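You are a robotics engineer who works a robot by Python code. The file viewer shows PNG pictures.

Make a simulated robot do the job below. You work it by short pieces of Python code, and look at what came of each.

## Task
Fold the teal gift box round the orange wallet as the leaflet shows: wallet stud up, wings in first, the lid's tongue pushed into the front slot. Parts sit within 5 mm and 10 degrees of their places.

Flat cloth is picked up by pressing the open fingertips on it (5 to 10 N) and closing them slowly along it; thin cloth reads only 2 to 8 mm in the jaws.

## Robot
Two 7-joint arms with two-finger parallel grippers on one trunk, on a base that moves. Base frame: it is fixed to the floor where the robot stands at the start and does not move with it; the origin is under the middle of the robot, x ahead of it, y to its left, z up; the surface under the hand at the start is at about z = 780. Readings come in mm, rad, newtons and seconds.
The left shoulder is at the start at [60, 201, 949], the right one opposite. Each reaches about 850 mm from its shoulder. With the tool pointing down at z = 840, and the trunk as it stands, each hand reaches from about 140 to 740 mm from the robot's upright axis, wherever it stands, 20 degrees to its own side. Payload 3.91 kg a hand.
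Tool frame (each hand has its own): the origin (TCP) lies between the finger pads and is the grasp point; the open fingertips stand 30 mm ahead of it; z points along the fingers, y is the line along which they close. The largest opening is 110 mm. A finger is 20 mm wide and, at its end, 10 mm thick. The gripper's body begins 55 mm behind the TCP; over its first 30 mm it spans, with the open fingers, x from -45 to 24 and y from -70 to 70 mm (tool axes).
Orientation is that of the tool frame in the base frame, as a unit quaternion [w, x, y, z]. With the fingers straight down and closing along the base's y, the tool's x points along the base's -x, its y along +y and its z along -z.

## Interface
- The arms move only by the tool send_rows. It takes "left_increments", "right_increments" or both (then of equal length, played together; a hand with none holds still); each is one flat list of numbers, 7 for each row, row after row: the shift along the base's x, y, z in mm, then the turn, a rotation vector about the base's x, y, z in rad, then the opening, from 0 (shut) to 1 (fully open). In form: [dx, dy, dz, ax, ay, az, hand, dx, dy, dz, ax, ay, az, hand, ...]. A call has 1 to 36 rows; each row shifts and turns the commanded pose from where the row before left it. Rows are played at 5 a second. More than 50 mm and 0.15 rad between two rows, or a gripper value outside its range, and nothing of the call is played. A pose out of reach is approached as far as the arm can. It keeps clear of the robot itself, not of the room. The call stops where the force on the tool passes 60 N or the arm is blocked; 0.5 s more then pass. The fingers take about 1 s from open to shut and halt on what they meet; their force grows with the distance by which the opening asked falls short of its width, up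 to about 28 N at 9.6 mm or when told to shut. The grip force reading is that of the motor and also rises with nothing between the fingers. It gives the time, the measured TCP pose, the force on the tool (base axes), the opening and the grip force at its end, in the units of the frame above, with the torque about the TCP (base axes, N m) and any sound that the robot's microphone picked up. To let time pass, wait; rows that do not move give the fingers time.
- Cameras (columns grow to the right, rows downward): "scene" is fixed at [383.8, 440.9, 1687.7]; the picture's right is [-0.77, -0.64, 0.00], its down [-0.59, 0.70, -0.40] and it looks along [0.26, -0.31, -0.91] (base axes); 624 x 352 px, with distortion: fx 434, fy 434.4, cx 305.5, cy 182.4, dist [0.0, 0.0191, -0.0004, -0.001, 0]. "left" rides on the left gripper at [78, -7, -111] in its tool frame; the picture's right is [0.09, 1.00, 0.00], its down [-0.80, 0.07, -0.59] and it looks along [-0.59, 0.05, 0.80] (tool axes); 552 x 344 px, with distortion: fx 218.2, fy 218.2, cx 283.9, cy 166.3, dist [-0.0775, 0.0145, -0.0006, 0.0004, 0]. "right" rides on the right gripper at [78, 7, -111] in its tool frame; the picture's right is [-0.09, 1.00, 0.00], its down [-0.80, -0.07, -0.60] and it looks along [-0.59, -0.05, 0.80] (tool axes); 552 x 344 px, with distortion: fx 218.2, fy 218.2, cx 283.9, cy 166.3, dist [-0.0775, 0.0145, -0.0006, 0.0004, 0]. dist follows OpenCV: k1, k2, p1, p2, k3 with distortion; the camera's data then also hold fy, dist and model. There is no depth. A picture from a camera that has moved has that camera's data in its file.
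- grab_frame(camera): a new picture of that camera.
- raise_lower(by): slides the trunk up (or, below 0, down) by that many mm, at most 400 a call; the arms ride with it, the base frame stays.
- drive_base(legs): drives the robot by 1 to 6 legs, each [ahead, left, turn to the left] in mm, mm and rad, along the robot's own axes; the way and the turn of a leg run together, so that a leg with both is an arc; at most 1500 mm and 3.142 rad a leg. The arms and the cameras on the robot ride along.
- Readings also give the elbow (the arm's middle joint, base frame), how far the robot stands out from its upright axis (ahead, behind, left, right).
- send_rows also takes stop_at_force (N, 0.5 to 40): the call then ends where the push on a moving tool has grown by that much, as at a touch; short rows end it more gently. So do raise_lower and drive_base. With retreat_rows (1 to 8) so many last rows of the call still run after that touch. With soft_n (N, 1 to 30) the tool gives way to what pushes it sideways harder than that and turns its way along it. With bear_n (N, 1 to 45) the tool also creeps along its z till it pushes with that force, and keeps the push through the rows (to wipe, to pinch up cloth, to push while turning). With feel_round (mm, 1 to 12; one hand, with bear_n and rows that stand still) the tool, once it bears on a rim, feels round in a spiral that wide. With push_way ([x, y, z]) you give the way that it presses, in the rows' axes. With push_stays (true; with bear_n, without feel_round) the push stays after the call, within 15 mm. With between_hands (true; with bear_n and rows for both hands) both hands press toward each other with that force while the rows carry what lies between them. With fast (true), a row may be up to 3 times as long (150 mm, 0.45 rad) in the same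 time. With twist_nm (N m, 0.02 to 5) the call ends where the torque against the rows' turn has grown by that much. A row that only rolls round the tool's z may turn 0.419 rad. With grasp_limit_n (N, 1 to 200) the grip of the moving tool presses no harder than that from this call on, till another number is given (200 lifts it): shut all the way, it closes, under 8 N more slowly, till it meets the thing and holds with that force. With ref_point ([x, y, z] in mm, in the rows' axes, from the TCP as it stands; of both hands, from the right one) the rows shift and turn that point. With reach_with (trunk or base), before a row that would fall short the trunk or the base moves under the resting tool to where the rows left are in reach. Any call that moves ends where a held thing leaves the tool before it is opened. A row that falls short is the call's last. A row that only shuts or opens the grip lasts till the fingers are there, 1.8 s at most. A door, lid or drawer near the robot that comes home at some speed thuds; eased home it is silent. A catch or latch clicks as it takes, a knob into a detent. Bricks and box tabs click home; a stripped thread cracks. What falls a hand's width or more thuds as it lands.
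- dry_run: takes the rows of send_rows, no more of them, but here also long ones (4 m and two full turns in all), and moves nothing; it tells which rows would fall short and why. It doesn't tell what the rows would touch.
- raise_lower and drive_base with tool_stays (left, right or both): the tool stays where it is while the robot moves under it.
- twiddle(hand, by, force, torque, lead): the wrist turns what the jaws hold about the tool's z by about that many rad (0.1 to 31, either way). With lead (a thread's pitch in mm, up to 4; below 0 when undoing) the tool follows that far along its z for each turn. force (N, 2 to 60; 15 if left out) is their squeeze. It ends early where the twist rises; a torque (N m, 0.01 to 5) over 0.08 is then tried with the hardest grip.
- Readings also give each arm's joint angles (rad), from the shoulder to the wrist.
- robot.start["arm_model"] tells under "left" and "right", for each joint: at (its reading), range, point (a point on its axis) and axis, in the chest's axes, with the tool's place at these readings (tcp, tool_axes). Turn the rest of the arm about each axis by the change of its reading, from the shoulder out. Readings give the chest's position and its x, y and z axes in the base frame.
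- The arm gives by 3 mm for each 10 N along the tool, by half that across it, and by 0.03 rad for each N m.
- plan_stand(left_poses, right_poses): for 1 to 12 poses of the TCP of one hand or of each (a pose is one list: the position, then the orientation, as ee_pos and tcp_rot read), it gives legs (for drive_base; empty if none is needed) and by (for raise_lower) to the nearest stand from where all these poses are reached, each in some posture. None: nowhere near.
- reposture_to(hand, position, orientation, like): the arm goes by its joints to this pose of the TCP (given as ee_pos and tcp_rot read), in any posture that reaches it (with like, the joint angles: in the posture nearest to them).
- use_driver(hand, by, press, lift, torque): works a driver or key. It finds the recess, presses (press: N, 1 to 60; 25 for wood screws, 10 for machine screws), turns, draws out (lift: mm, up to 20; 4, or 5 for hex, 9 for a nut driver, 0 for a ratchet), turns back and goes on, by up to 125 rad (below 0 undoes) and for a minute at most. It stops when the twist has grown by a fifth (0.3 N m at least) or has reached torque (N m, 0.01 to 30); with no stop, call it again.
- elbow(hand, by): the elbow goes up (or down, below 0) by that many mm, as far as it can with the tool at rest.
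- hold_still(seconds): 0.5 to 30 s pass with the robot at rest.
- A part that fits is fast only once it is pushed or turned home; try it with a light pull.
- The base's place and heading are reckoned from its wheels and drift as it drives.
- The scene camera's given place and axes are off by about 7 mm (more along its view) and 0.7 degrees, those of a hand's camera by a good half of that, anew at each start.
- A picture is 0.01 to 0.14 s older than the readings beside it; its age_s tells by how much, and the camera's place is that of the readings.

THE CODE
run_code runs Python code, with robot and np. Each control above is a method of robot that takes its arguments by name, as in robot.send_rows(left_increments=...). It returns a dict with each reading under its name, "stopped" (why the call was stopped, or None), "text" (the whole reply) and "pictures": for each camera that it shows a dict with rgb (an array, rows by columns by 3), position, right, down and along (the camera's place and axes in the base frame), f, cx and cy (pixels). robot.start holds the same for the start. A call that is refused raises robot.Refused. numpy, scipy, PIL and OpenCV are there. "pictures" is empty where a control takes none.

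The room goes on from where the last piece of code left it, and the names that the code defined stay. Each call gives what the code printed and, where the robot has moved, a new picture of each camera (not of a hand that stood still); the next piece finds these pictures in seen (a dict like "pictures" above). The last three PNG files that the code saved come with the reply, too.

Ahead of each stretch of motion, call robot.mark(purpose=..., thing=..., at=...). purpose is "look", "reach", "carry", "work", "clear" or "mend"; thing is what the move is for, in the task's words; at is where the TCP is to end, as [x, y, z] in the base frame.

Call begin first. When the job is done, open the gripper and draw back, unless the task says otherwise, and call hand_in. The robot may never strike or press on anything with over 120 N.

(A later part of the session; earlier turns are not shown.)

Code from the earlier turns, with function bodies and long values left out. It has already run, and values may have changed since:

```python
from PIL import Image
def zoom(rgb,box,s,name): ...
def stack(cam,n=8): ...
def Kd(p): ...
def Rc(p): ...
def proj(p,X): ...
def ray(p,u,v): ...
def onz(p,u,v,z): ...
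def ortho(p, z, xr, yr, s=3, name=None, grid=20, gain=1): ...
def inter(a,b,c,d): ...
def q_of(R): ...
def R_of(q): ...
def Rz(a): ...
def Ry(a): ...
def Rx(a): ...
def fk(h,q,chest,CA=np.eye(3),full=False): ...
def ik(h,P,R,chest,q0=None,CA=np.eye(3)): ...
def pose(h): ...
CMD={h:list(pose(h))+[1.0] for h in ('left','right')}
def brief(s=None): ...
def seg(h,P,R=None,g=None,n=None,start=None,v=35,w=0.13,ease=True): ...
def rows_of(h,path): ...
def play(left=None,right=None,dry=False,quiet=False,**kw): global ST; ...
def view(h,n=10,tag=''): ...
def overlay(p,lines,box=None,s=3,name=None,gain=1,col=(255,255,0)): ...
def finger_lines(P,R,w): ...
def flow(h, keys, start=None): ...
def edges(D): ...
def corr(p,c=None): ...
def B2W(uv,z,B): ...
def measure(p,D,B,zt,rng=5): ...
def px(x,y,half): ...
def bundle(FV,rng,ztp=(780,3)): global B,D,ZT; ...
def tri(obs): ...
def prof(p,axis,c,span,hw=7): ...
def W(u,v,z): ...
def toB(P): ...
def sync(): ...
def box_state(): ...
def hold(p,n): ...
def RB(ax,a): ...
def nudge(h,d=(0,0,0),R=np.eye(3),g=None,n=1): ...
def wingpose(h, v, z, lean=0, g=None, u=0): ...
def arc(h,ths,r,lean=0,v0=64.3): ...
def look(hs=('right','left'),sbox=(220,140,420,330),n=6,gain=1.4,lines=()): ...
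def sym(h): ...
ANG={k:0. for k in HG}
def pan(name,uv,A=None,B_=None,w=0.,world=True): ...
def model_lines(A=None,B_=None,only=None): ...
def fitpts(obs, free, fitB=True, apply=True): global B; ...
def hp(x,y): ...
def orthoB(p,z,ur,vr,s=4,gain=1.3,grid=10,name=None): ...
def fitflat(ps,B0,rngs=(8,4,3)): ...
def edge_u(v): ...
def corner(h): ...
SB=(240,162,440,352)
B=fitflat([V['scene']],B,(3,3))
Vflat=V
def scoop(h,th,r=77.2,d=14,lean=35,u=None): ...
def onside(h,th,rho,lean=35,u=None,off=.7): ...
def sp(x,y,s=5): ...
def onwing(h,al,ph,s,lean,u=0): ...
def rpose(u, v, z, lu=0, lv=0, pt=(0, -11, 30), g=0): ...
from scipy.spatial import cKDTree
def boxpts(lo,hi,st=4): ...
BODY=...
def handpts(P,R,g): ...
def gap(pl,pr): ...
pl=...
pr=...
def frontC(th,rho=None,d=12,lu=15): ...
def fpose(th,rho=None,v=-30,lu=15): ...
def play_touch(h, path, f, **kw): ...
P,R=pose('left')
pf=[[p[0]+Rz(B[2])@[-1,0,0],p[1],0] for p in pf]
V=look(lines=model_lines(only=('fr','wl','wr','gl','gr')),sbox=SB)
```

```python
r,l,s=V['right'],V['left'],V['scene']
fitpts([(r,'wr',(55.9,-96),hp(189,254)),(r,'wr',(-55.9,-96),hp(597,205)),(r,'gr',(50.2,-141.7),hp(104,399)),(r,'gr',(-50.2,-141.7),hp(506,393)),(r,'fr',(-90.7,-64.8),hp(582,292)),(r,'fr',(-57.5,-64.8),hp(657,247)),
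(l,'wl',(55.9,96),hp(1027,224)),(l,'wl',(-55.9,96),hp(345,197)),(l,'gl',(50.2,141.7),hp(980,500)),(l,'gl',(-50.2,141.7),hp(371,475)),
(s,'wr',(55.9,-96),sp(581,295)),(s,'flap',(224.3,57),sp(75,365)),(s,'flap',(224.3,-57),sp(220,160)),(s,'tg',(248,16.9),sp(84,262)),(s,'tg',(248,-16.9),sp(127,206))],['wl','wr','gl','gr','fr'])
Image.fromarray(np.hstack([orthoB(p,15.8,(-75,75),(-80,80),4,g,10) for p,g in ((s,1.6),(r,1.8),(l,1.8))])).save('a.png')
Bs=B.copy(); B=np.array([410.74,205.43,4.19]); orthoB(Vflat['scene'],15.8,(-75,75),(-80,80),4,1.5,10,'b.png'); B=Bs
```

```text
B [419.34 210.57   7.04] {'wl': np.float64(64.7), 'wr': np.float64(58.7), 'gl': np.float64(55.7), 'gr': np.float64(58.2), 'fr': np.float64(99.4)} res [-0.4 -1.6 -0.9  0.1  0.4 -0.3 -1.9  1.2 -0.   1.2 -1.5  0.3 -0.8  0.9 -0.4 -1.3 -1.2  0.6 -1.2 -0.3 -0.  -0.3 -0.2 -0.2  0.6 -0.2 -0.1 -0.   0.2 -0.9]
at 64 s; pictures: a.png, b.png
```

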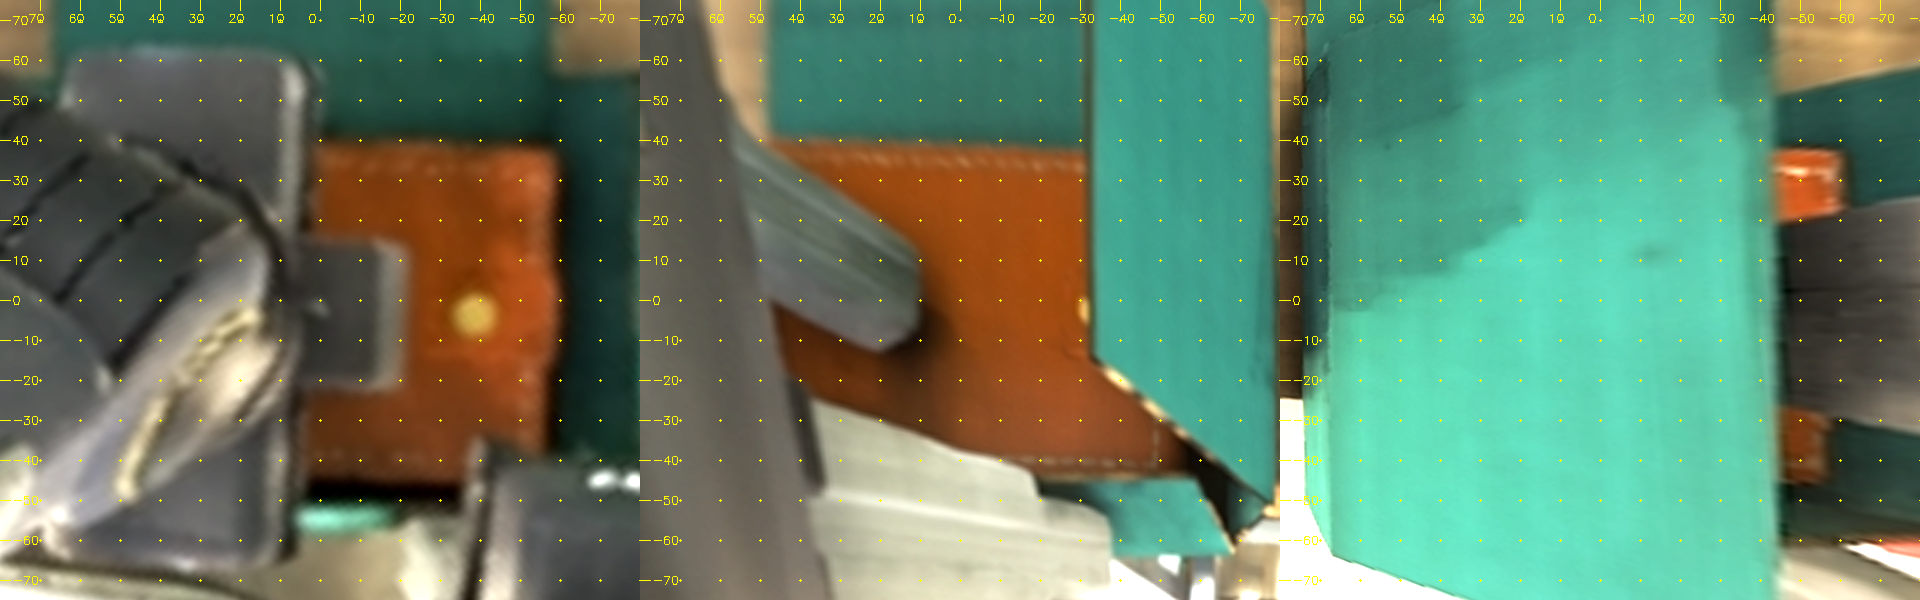

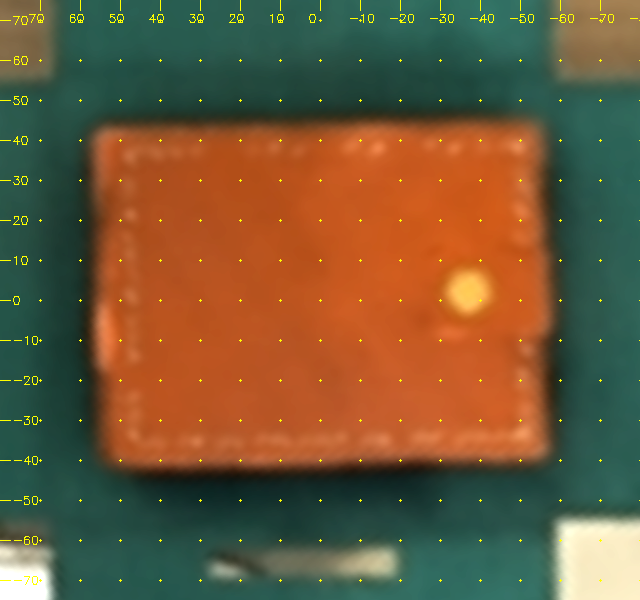

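```python
P,R=pose('right'); c=toB(P+R@[0,-11,30]); print(c, np.degrees(np.arctan2(c[2]-.6,-(c[0]+57.5))))
pf=[fpose(t,r,v=c[1]) for t,r in ((112,24.5),(119,25),(126,25),(131,25))]
play(left=nudge('left',(0,0,-2.6),n=2),right=hold(nudge('right',n=2)+pf,2))
ANG.update(fr=129)
V=look(lines=model_lines(only=('fr','wl','wr','gl','gr','flap')),sbox=SB)
```

```text
[-52.68 -30.43  22.  ] 102.68745834068264
t 66.0 stopped None
left [414.1 232.  828.5] err [ 2.34 -0.35  6.69] [ 0.27 -0.54  0.25] F [4.3, 3.8, 11.9] M [0.04, -0.14, 0.04] w 0.3 gf 0.6
right [358.5 171.  826.5] err [-5.01 -2.01  0.41] [-0.72  0.72 -0.02] F [-13.5, -6.3, 5.1] M [-0.17, 0.27, -0.05] w 0.2 gf 0.1
  | left joints allow a turn about the tool's z of: [2.793, -5.236]
  | right joints allow a turn about the tool's z of: [4.363, -3.142]
at 69 s; pictures: scene, right, a.png, b.png, c.png
```

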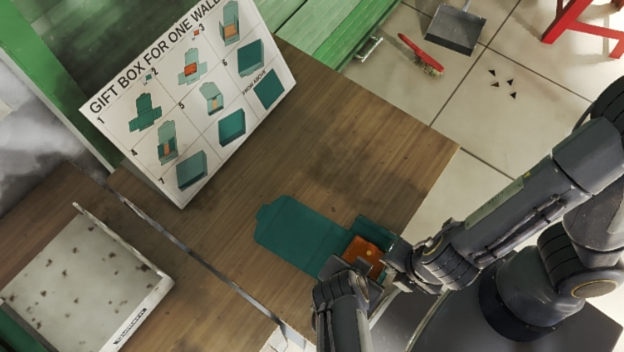

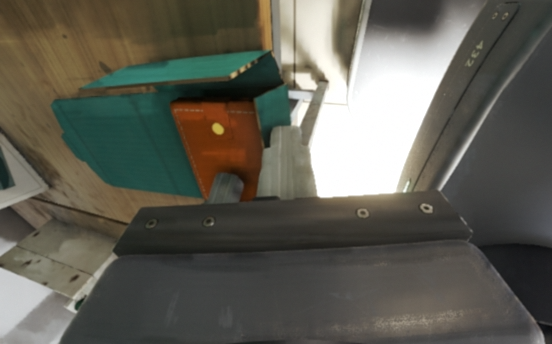

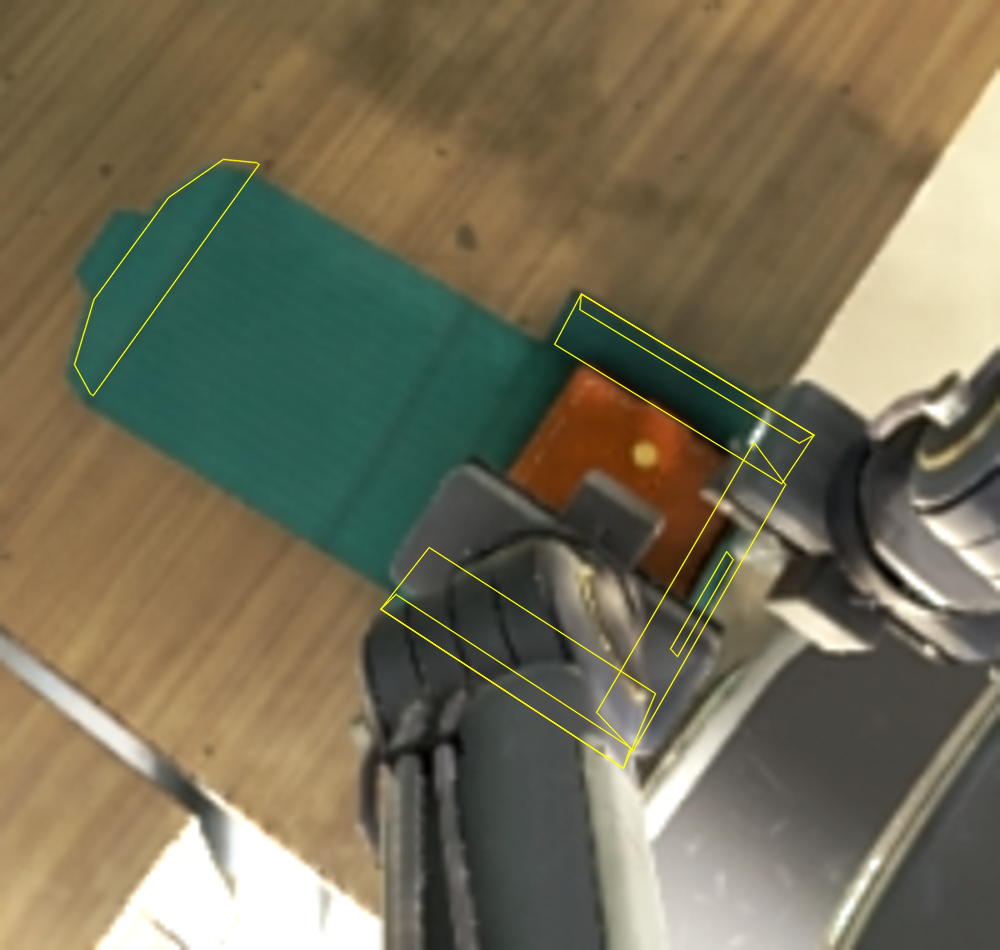

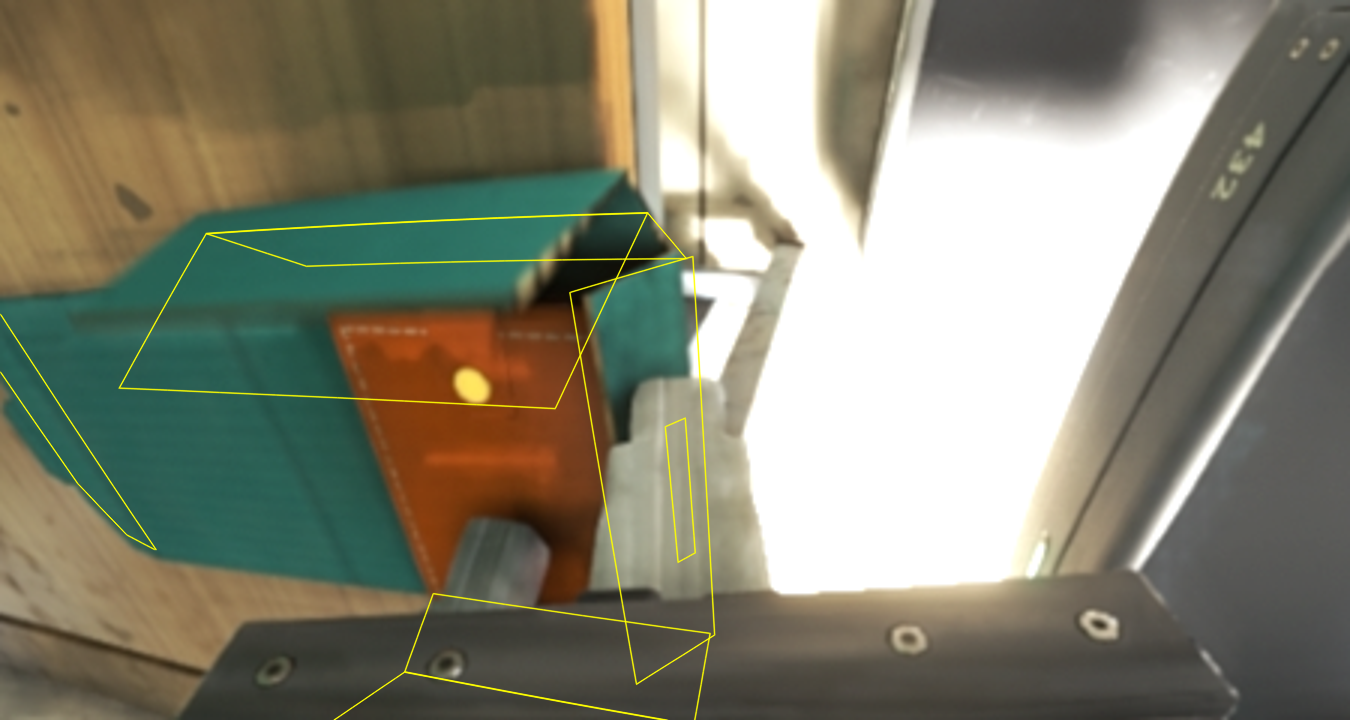

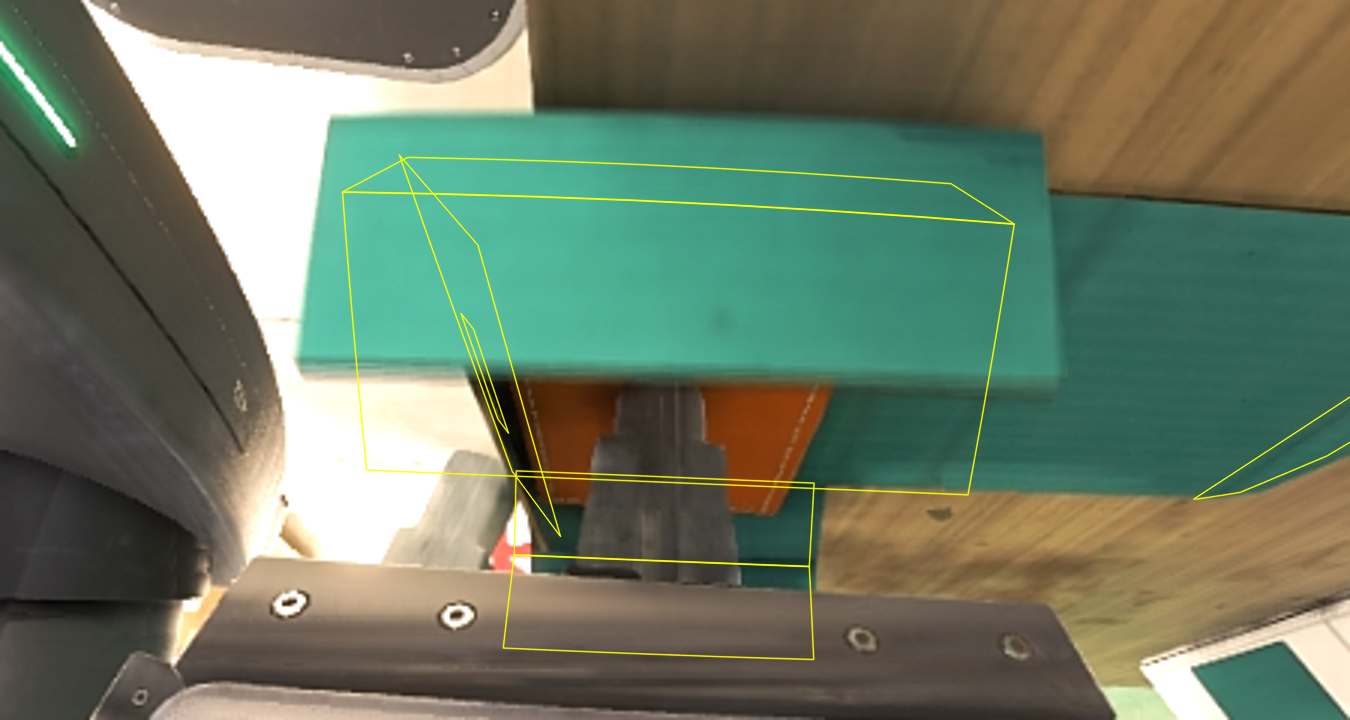

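```python
robot.mark(purpose="clear",thing="front wall of the gift box",at=list(rpose(-80,-25,16,15)[0]))
pr=[fpose(t,25,v=c[1]) for t in (115,100,80,60)]+[rpose(-78,-29,18,15),rpose(-82,-25,15,15)]
pl=nudge('left',n=3)+nudge('left',(0,0,11),n=3)
play(left=pl,right=hold(pr,2))
ANG.update(fr=58)
V=look(lines=model_lines(only=('fr','wl','wr','gl','gr','flap')),sbox=SB)
```

```text
t 70.3 stopped None
left [410.  231.2 835.8] err [-1.76 -1.15  2.99] [ 0.09  0.05 -0.05] F [0.2, -1.0, 0.0] M [-0.02, 0.0, 0.0] w 0.3 gf 1.0
right [322.7 175.  822. ] err [-0.07  1.55  0.84] [-0.11  0.02 -0.03] F [0.2, 0.1, -0.1] M [-0.01, 0.01, -0.03] w 0.2 gf 0.1
  | left joints allow a turn about the tool's z of: [2.967, -5.236]
  | right joints allow a turn about the tool's z of: [4.189, -3.316]
at 70 s; pictures: scene, right, left, a.png, b.png, c.png
```

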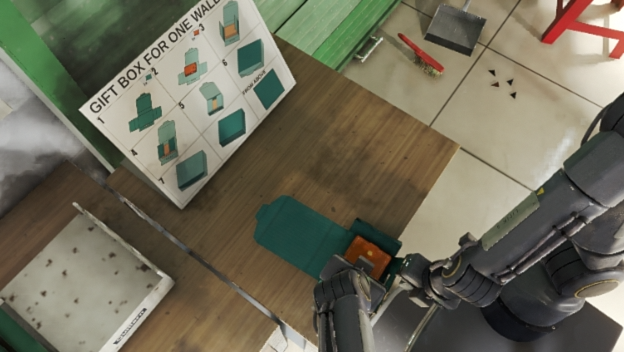

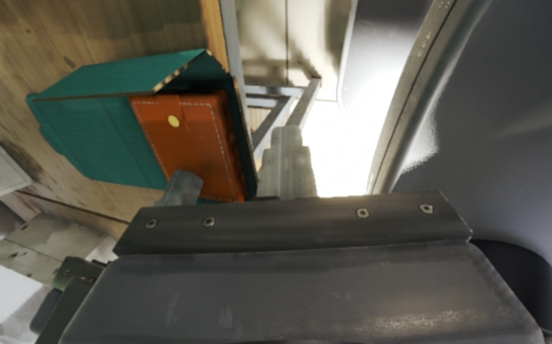

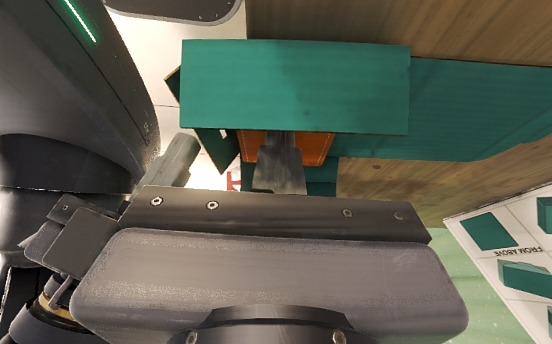

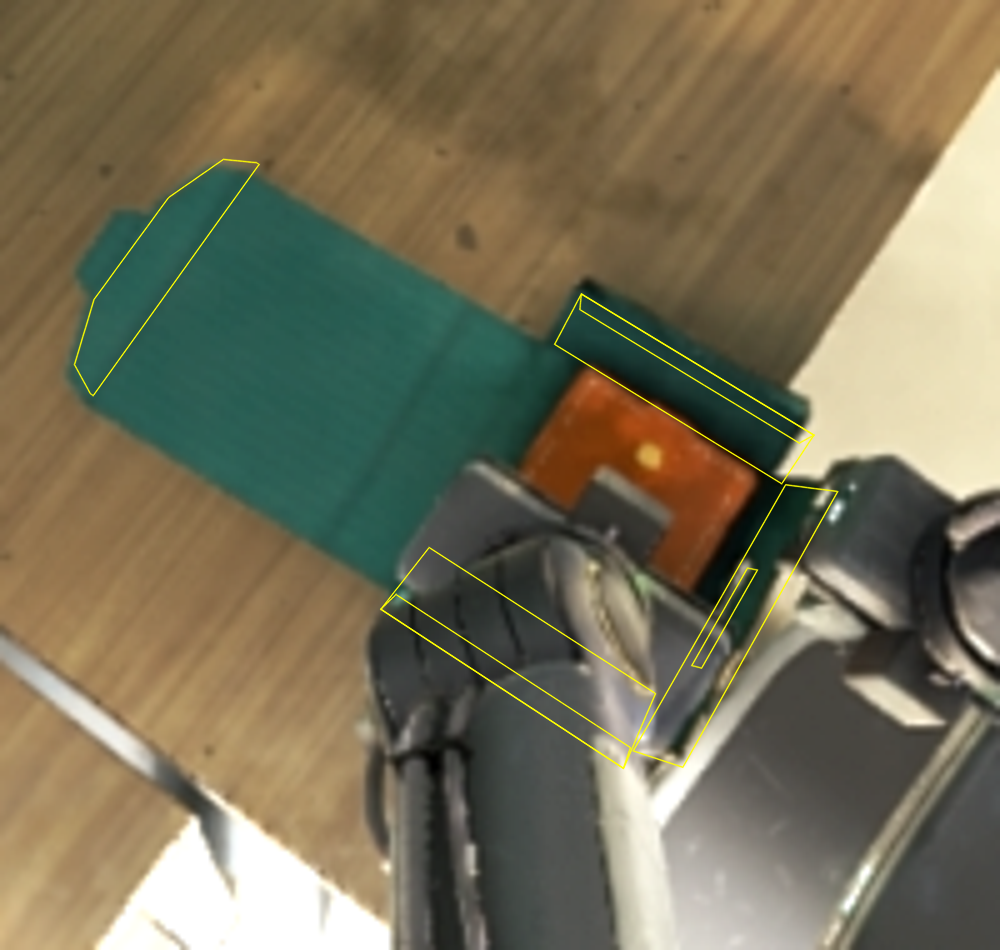

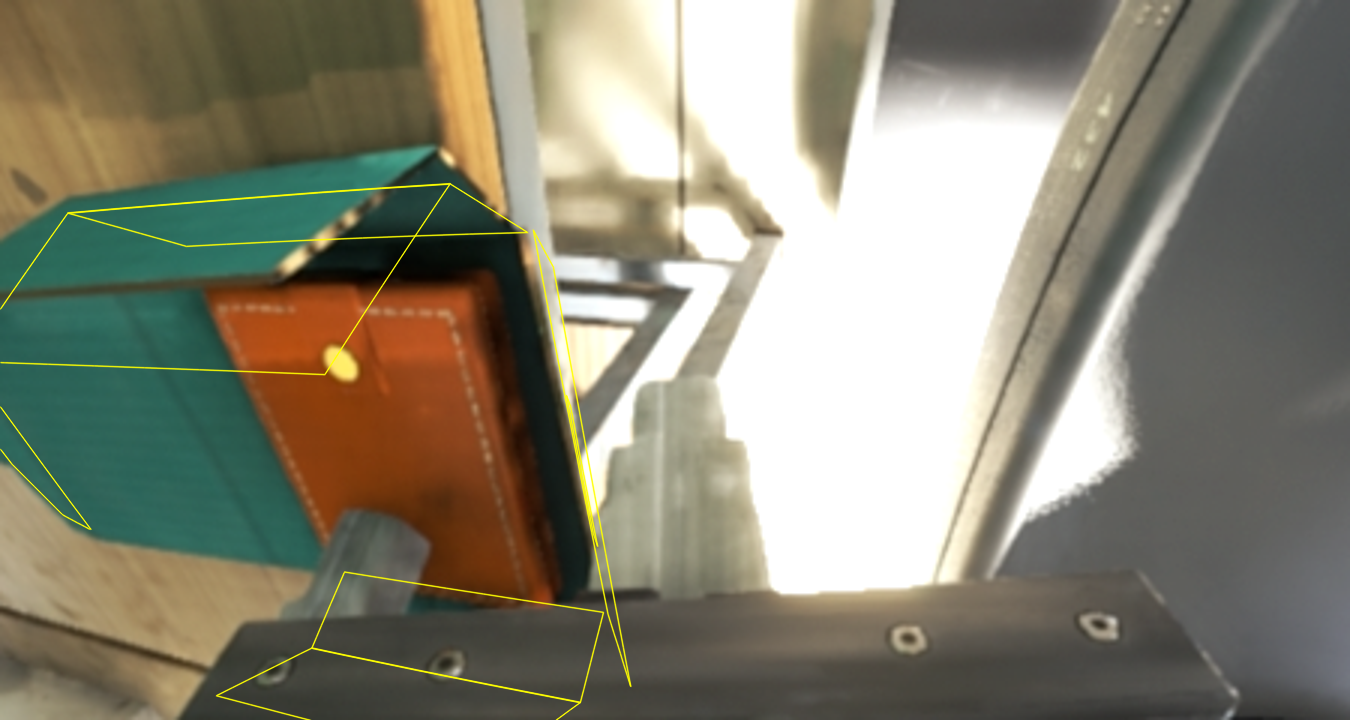

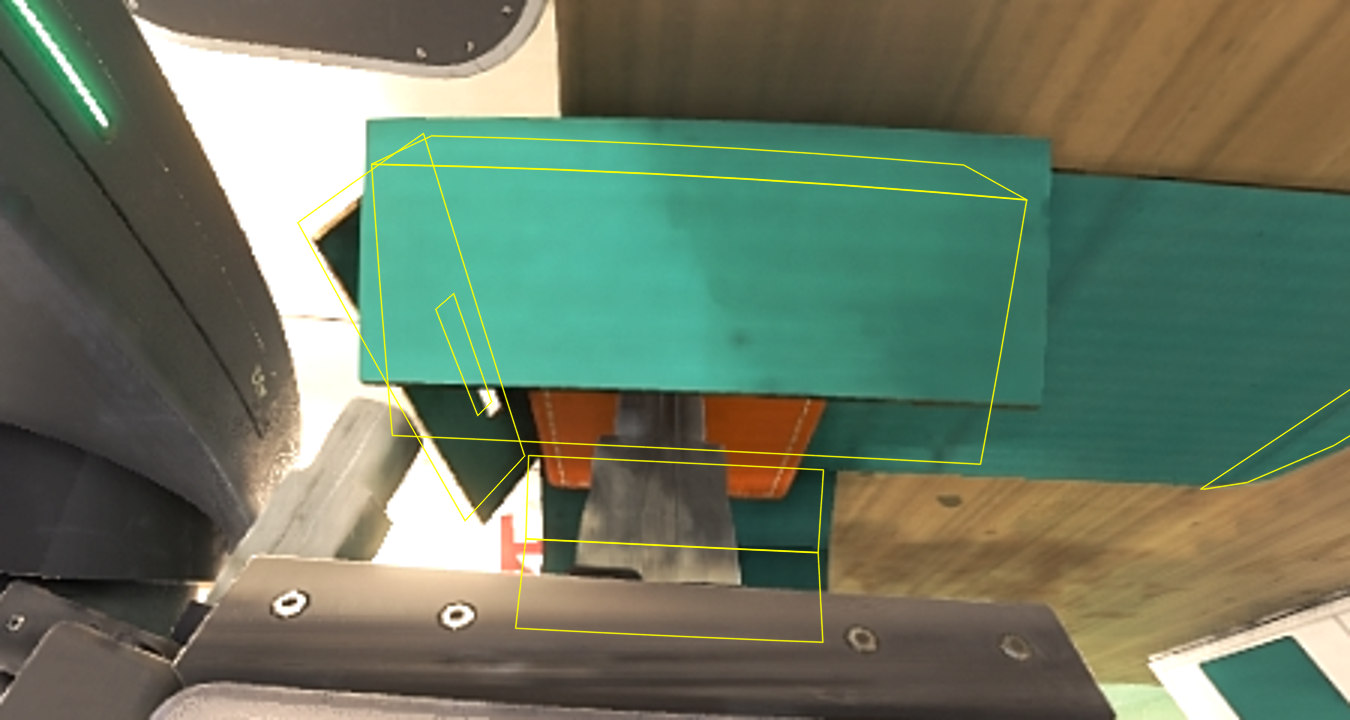

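```python
r,l,s=V['right'],V['left'],V['scene']
fitpts([(r,'wr',(55.9,-96),hp(66,197)),(r,'wr',(-55.9,-96),hp(440,146)),(r,'gr',(-50.2,-141.7),hp(276,278)),(r,'fr',(-57.5,-64.8),hp(525,231)),
(l,'wl',(55.9,96),hp(1051,139)),(l,'wl',(-55.9,96),hp(367,120)),(l,'gl',(50.2,141.7),hp(1040,406)),(l,'gl',(-50.2,141.7),hp(361,382)),(l,'fr',(-90.7,64.8),hp(312,240)),(l,'fr',(-90.7,-64.8),hp(484,522)),
(s,'wr',(55.9,-96),sp(588,277)),(s,'flap',(224.3,57),sp(66,374)),(s,'flap',(224.3,-57),sp(209,164)),(s,'tg',(248,16.9),sp(75,268)),(s,'tg',(248,-16.9),sp(117,210))],['wl','wr','gl','gr','fr'])
Image.fromarray(np.hstack([orthoB(p,17.5,(-75,75),(-80,80),4,g,10) for p,g in ((s,1.6),(r,1.8),(l,1.8))])).save('a.png')
```

```text
B [421.24 211.81   8.17] {'wl': np.float64(51.6), 'wr': np.float64(44.9), 'gl': np.float64(55.4), 'gr': np.float64(59.1), 'fr': np.float64(64.3)} res [ 0.3 -1.5 -0.7  0.1 -0.5  0.3 -1.6 -0.5 -1.4  1.2  0.  -0.9 -1.  -0.  -0.5 -0.8  1.2 -3.  -0.7  1.4 -2.3  1.7 -0.2 -0.2  0.3  0.2 -0.5  0.5 -0.2 -0.1]
at 70 s; pictures: a.png
```

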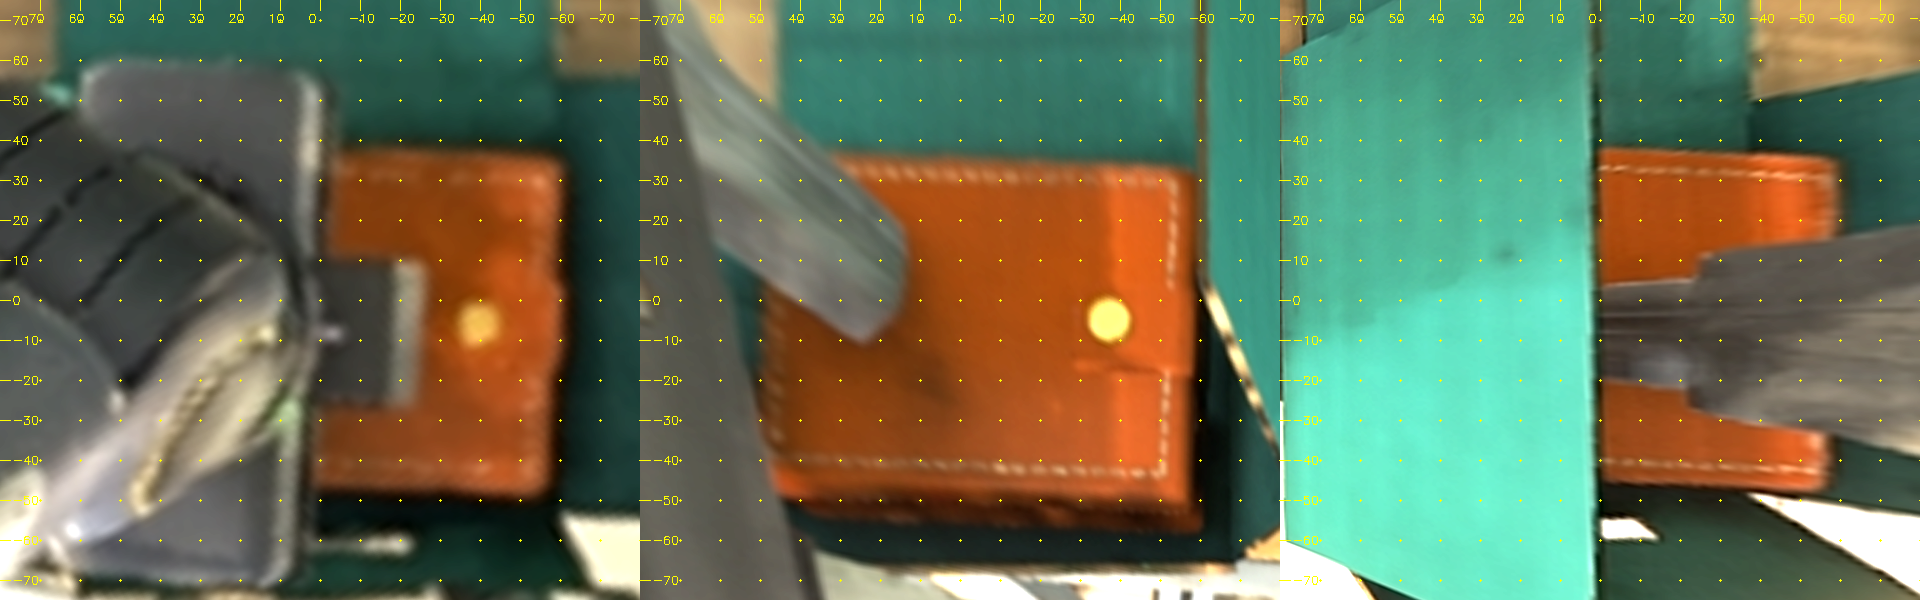

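```python
P,R=pose('left'); e=toB(P+R@[10,0,30]); print(e, toB(CMD['left'][0]+CMD['left'][1]@[10,0,30]))
a=nudge('left',(2,-14,-4),n=3); print(gap(a,[CMD['right']]))
```

```text
[-8.68 16.69 24.81] [-6.75 17.53 21.83]
[23. 19. 15.]
at 70 s; pictures: none, as the robot has not moved
```

```python
robot.mark(purpose="mend",thing="orange wallet",at=list(CMD['left'][0]+Rz(B[2])@[7,-9,-8]))
def rel(h,steps):
    out=[]; st=CMD[h]
    for d,n in steps:
        out+=seg(h,st[0]+Rz(B[2])@np.array(d,float),start=st,n=n); st=out[-1]
    return out
play(left=rel('left',[((2,-14,-3.5),3),((0,0,-4.9),3),((5.3,4.6,0),4)]))
V=look(lines=model_lines(only=('fr','wl','wr','gl','gr','flap')),sbox=SB)
r,l,s=V['right'],V['left'],V['scene']
Image.fromarray(np.hstack([orthoB(p,17.5,(-75,75),(-80,80),4,g,10) for p,g in ((s,1.6),(r,1.8),(l,1.8))])).save('c.png')
```

```text
t 72.6 stopped None
left [420.2 221.7 829. ] err [-0.12 -2.39  4.59] [ 0.06  0.22 -0.01] F [-2.1, -1.3, 5.5] M [-0.1, 0.09, 0.02] w 0.3 gf 0.5
right [322.7 175.  821.8] err [-0.07  1.55  0.64] [-0.11  0.02 -0.03] F [-0.2, 0.1, -0.1] M [0.0, 0.0, -0.01] w 0.2 gf 0.1
  | left joints allow a turn about the tool's z of: [2.793, -5.236]
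at 73 s; pictures: scene, left, a.png, b.png, c.png
```

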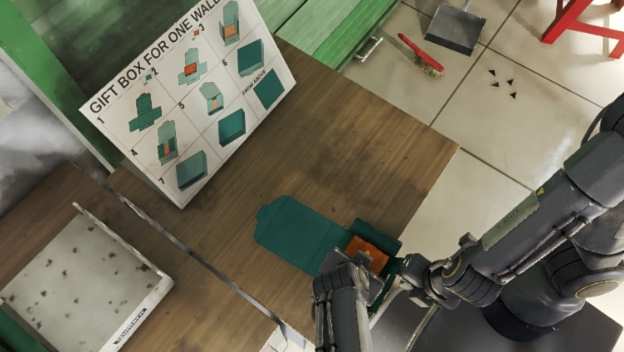

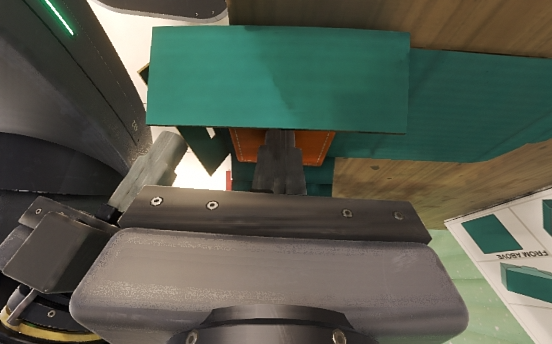

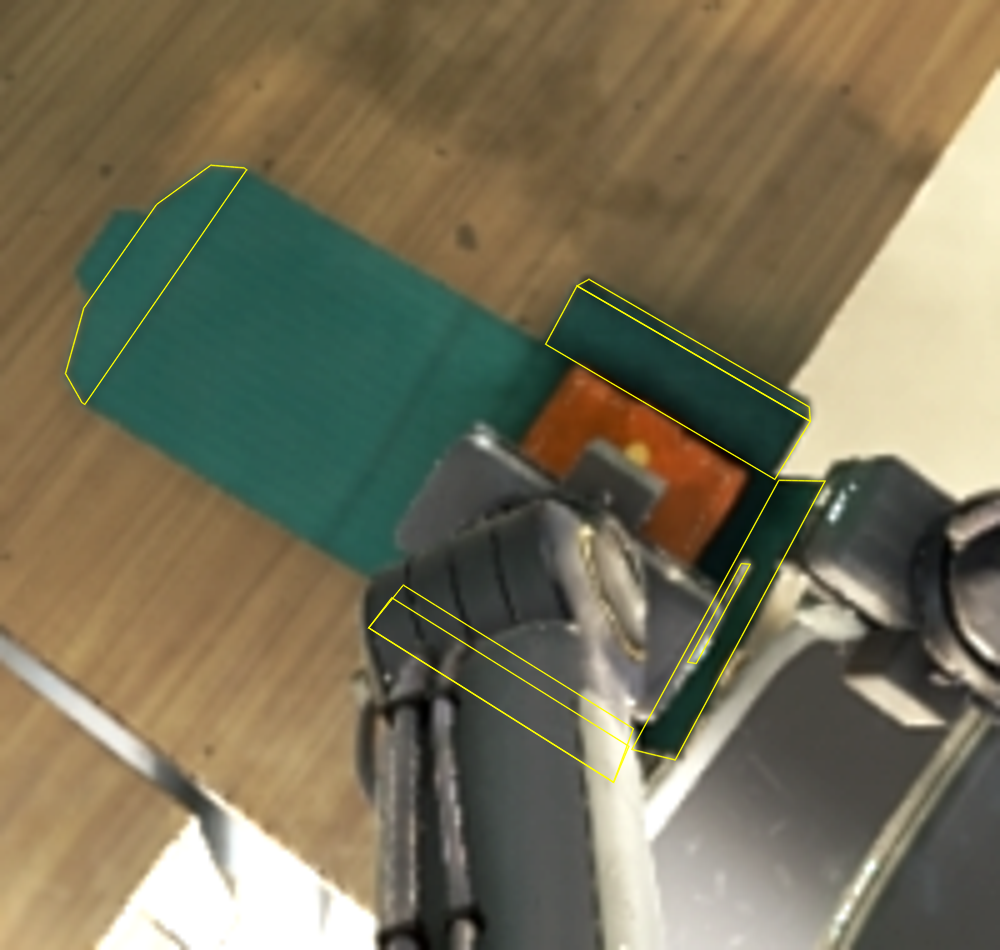

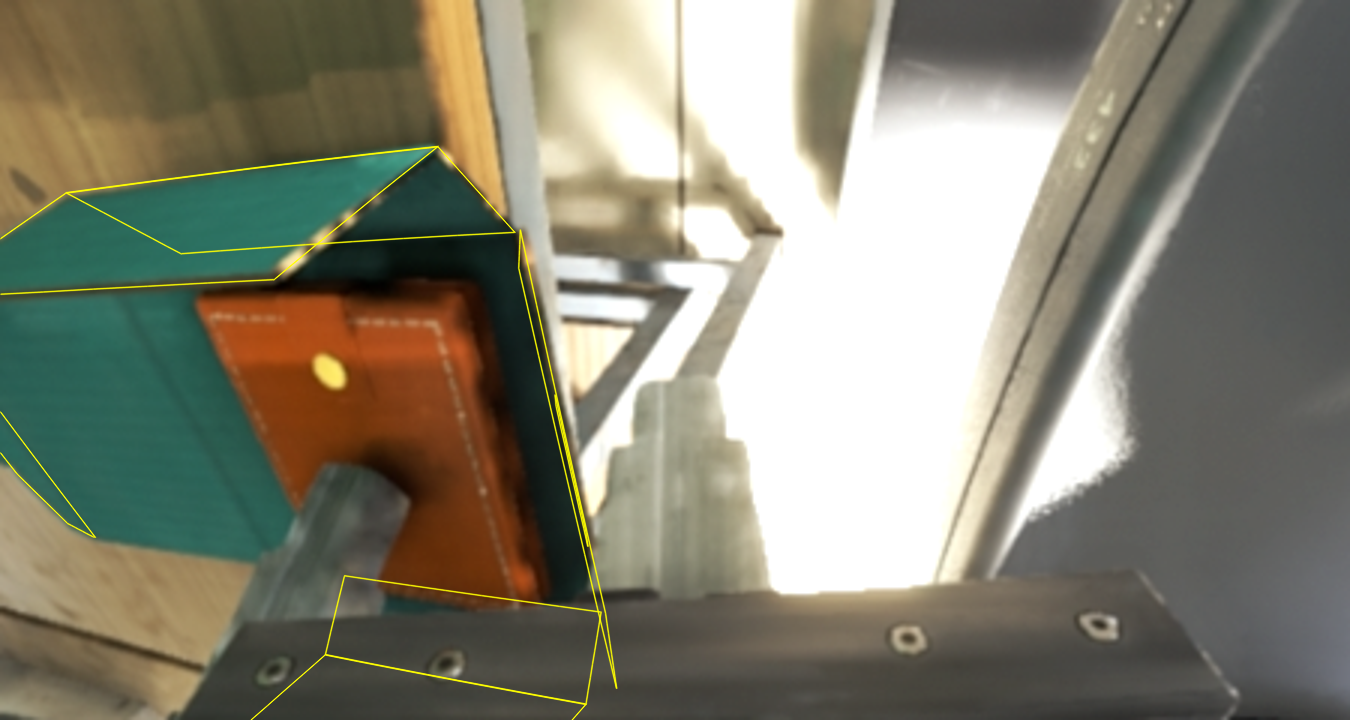

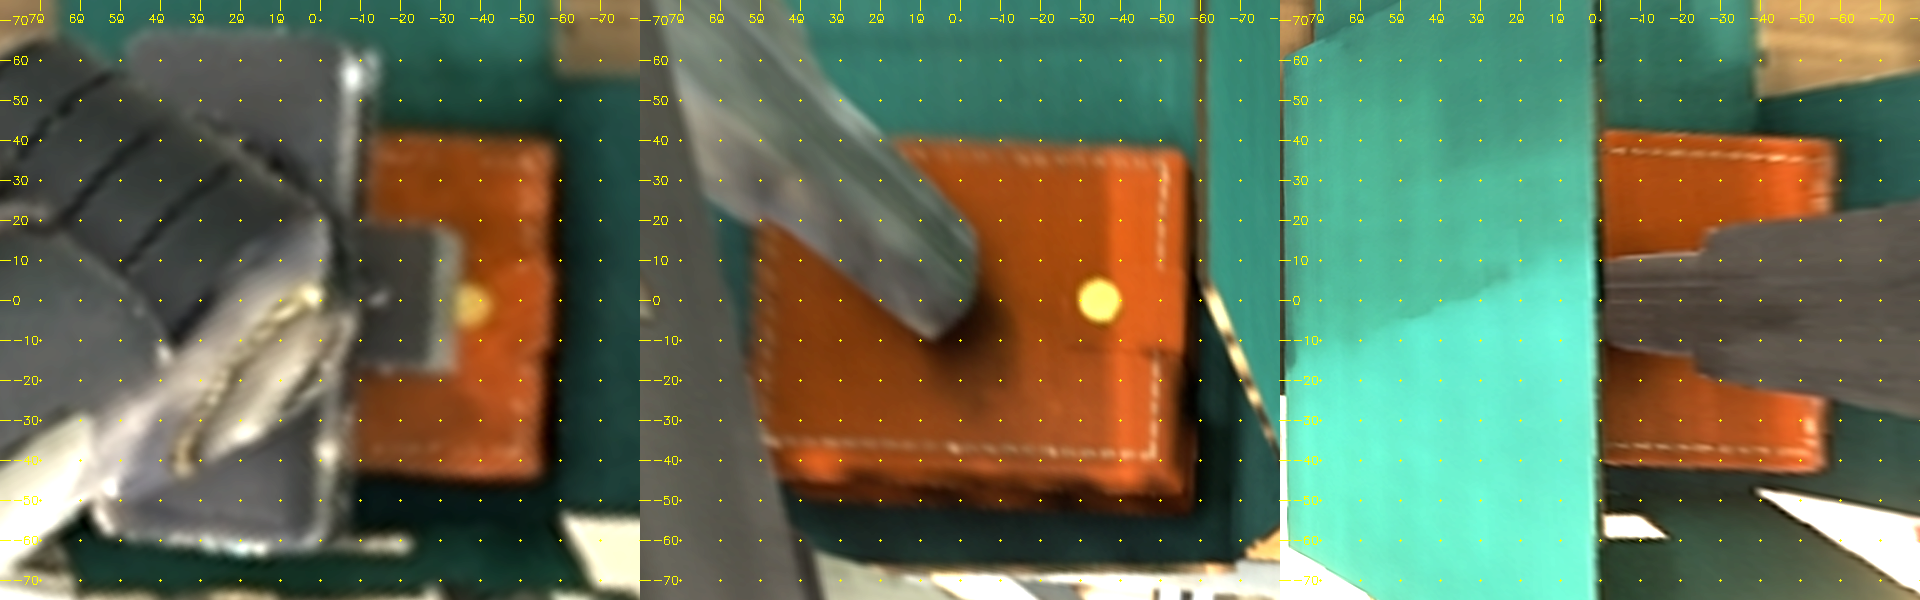

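```python
robot.mark(purpose="carry",thing="teal gift box",at=list(rpose(-3,2,9,15)[0]))
a=rel('left',[((0,1.5,0),1),((0,0,14),2)])
pl=a+flow('left',[(4,*wingpose('left',-5,42,28,0,90)),(9,*wingpose('left',38,24,35,0,186))],start=a[-1])
pr=flow('right',[(4,*rpose(-80,-22,13,15)),(8,*rpose(-69,2,9,15))]); pr+=seg('right',*rpose(-4,2,9,15),start=pr[-1],n=11)
print(gap(pl,pr))
play(left=pl,right=pr)
Bp=np.r_[W(56,0,0)[:2],B[2]]; SB=(215,145,415,335)
V=look(lines=model_lines(B_=Bp,only=('fr','wl','wr','gl','gr','flap','tg')),sbox=SB)
```

```text
[ 22.  20.  19.  17.  24.  39.  56.  72.  86. 100. 116. 132. 127. 121. 116. 111. 105. 100.  95.]
t 76.9 stopped None
left [596.  299.3 825.3] err [-0.34 -1.71  3.13] [ 0.28  0.05 -0.28] F [0.0, -0.5, -0.1] M [-0.01, -0.01, 0.02] w 0.3 gf 0.2
right [398.5 212.5 815.9] err [-0.29  1.9   0.74] [-0.18  0.24 -0.1 ] F [-0.1, 0.0, -0.7] M [-0.01, -0.01, -0.01] w 0.2 gf 0.0
  | left joints allow a turn about the tool's z of: [2.269, -5.236]
  | right joints allow a turn about the tool's z of: [4.363, -3.142]
at 77 s; pictures: scene, right, left, a.png, b.png, c.png
```

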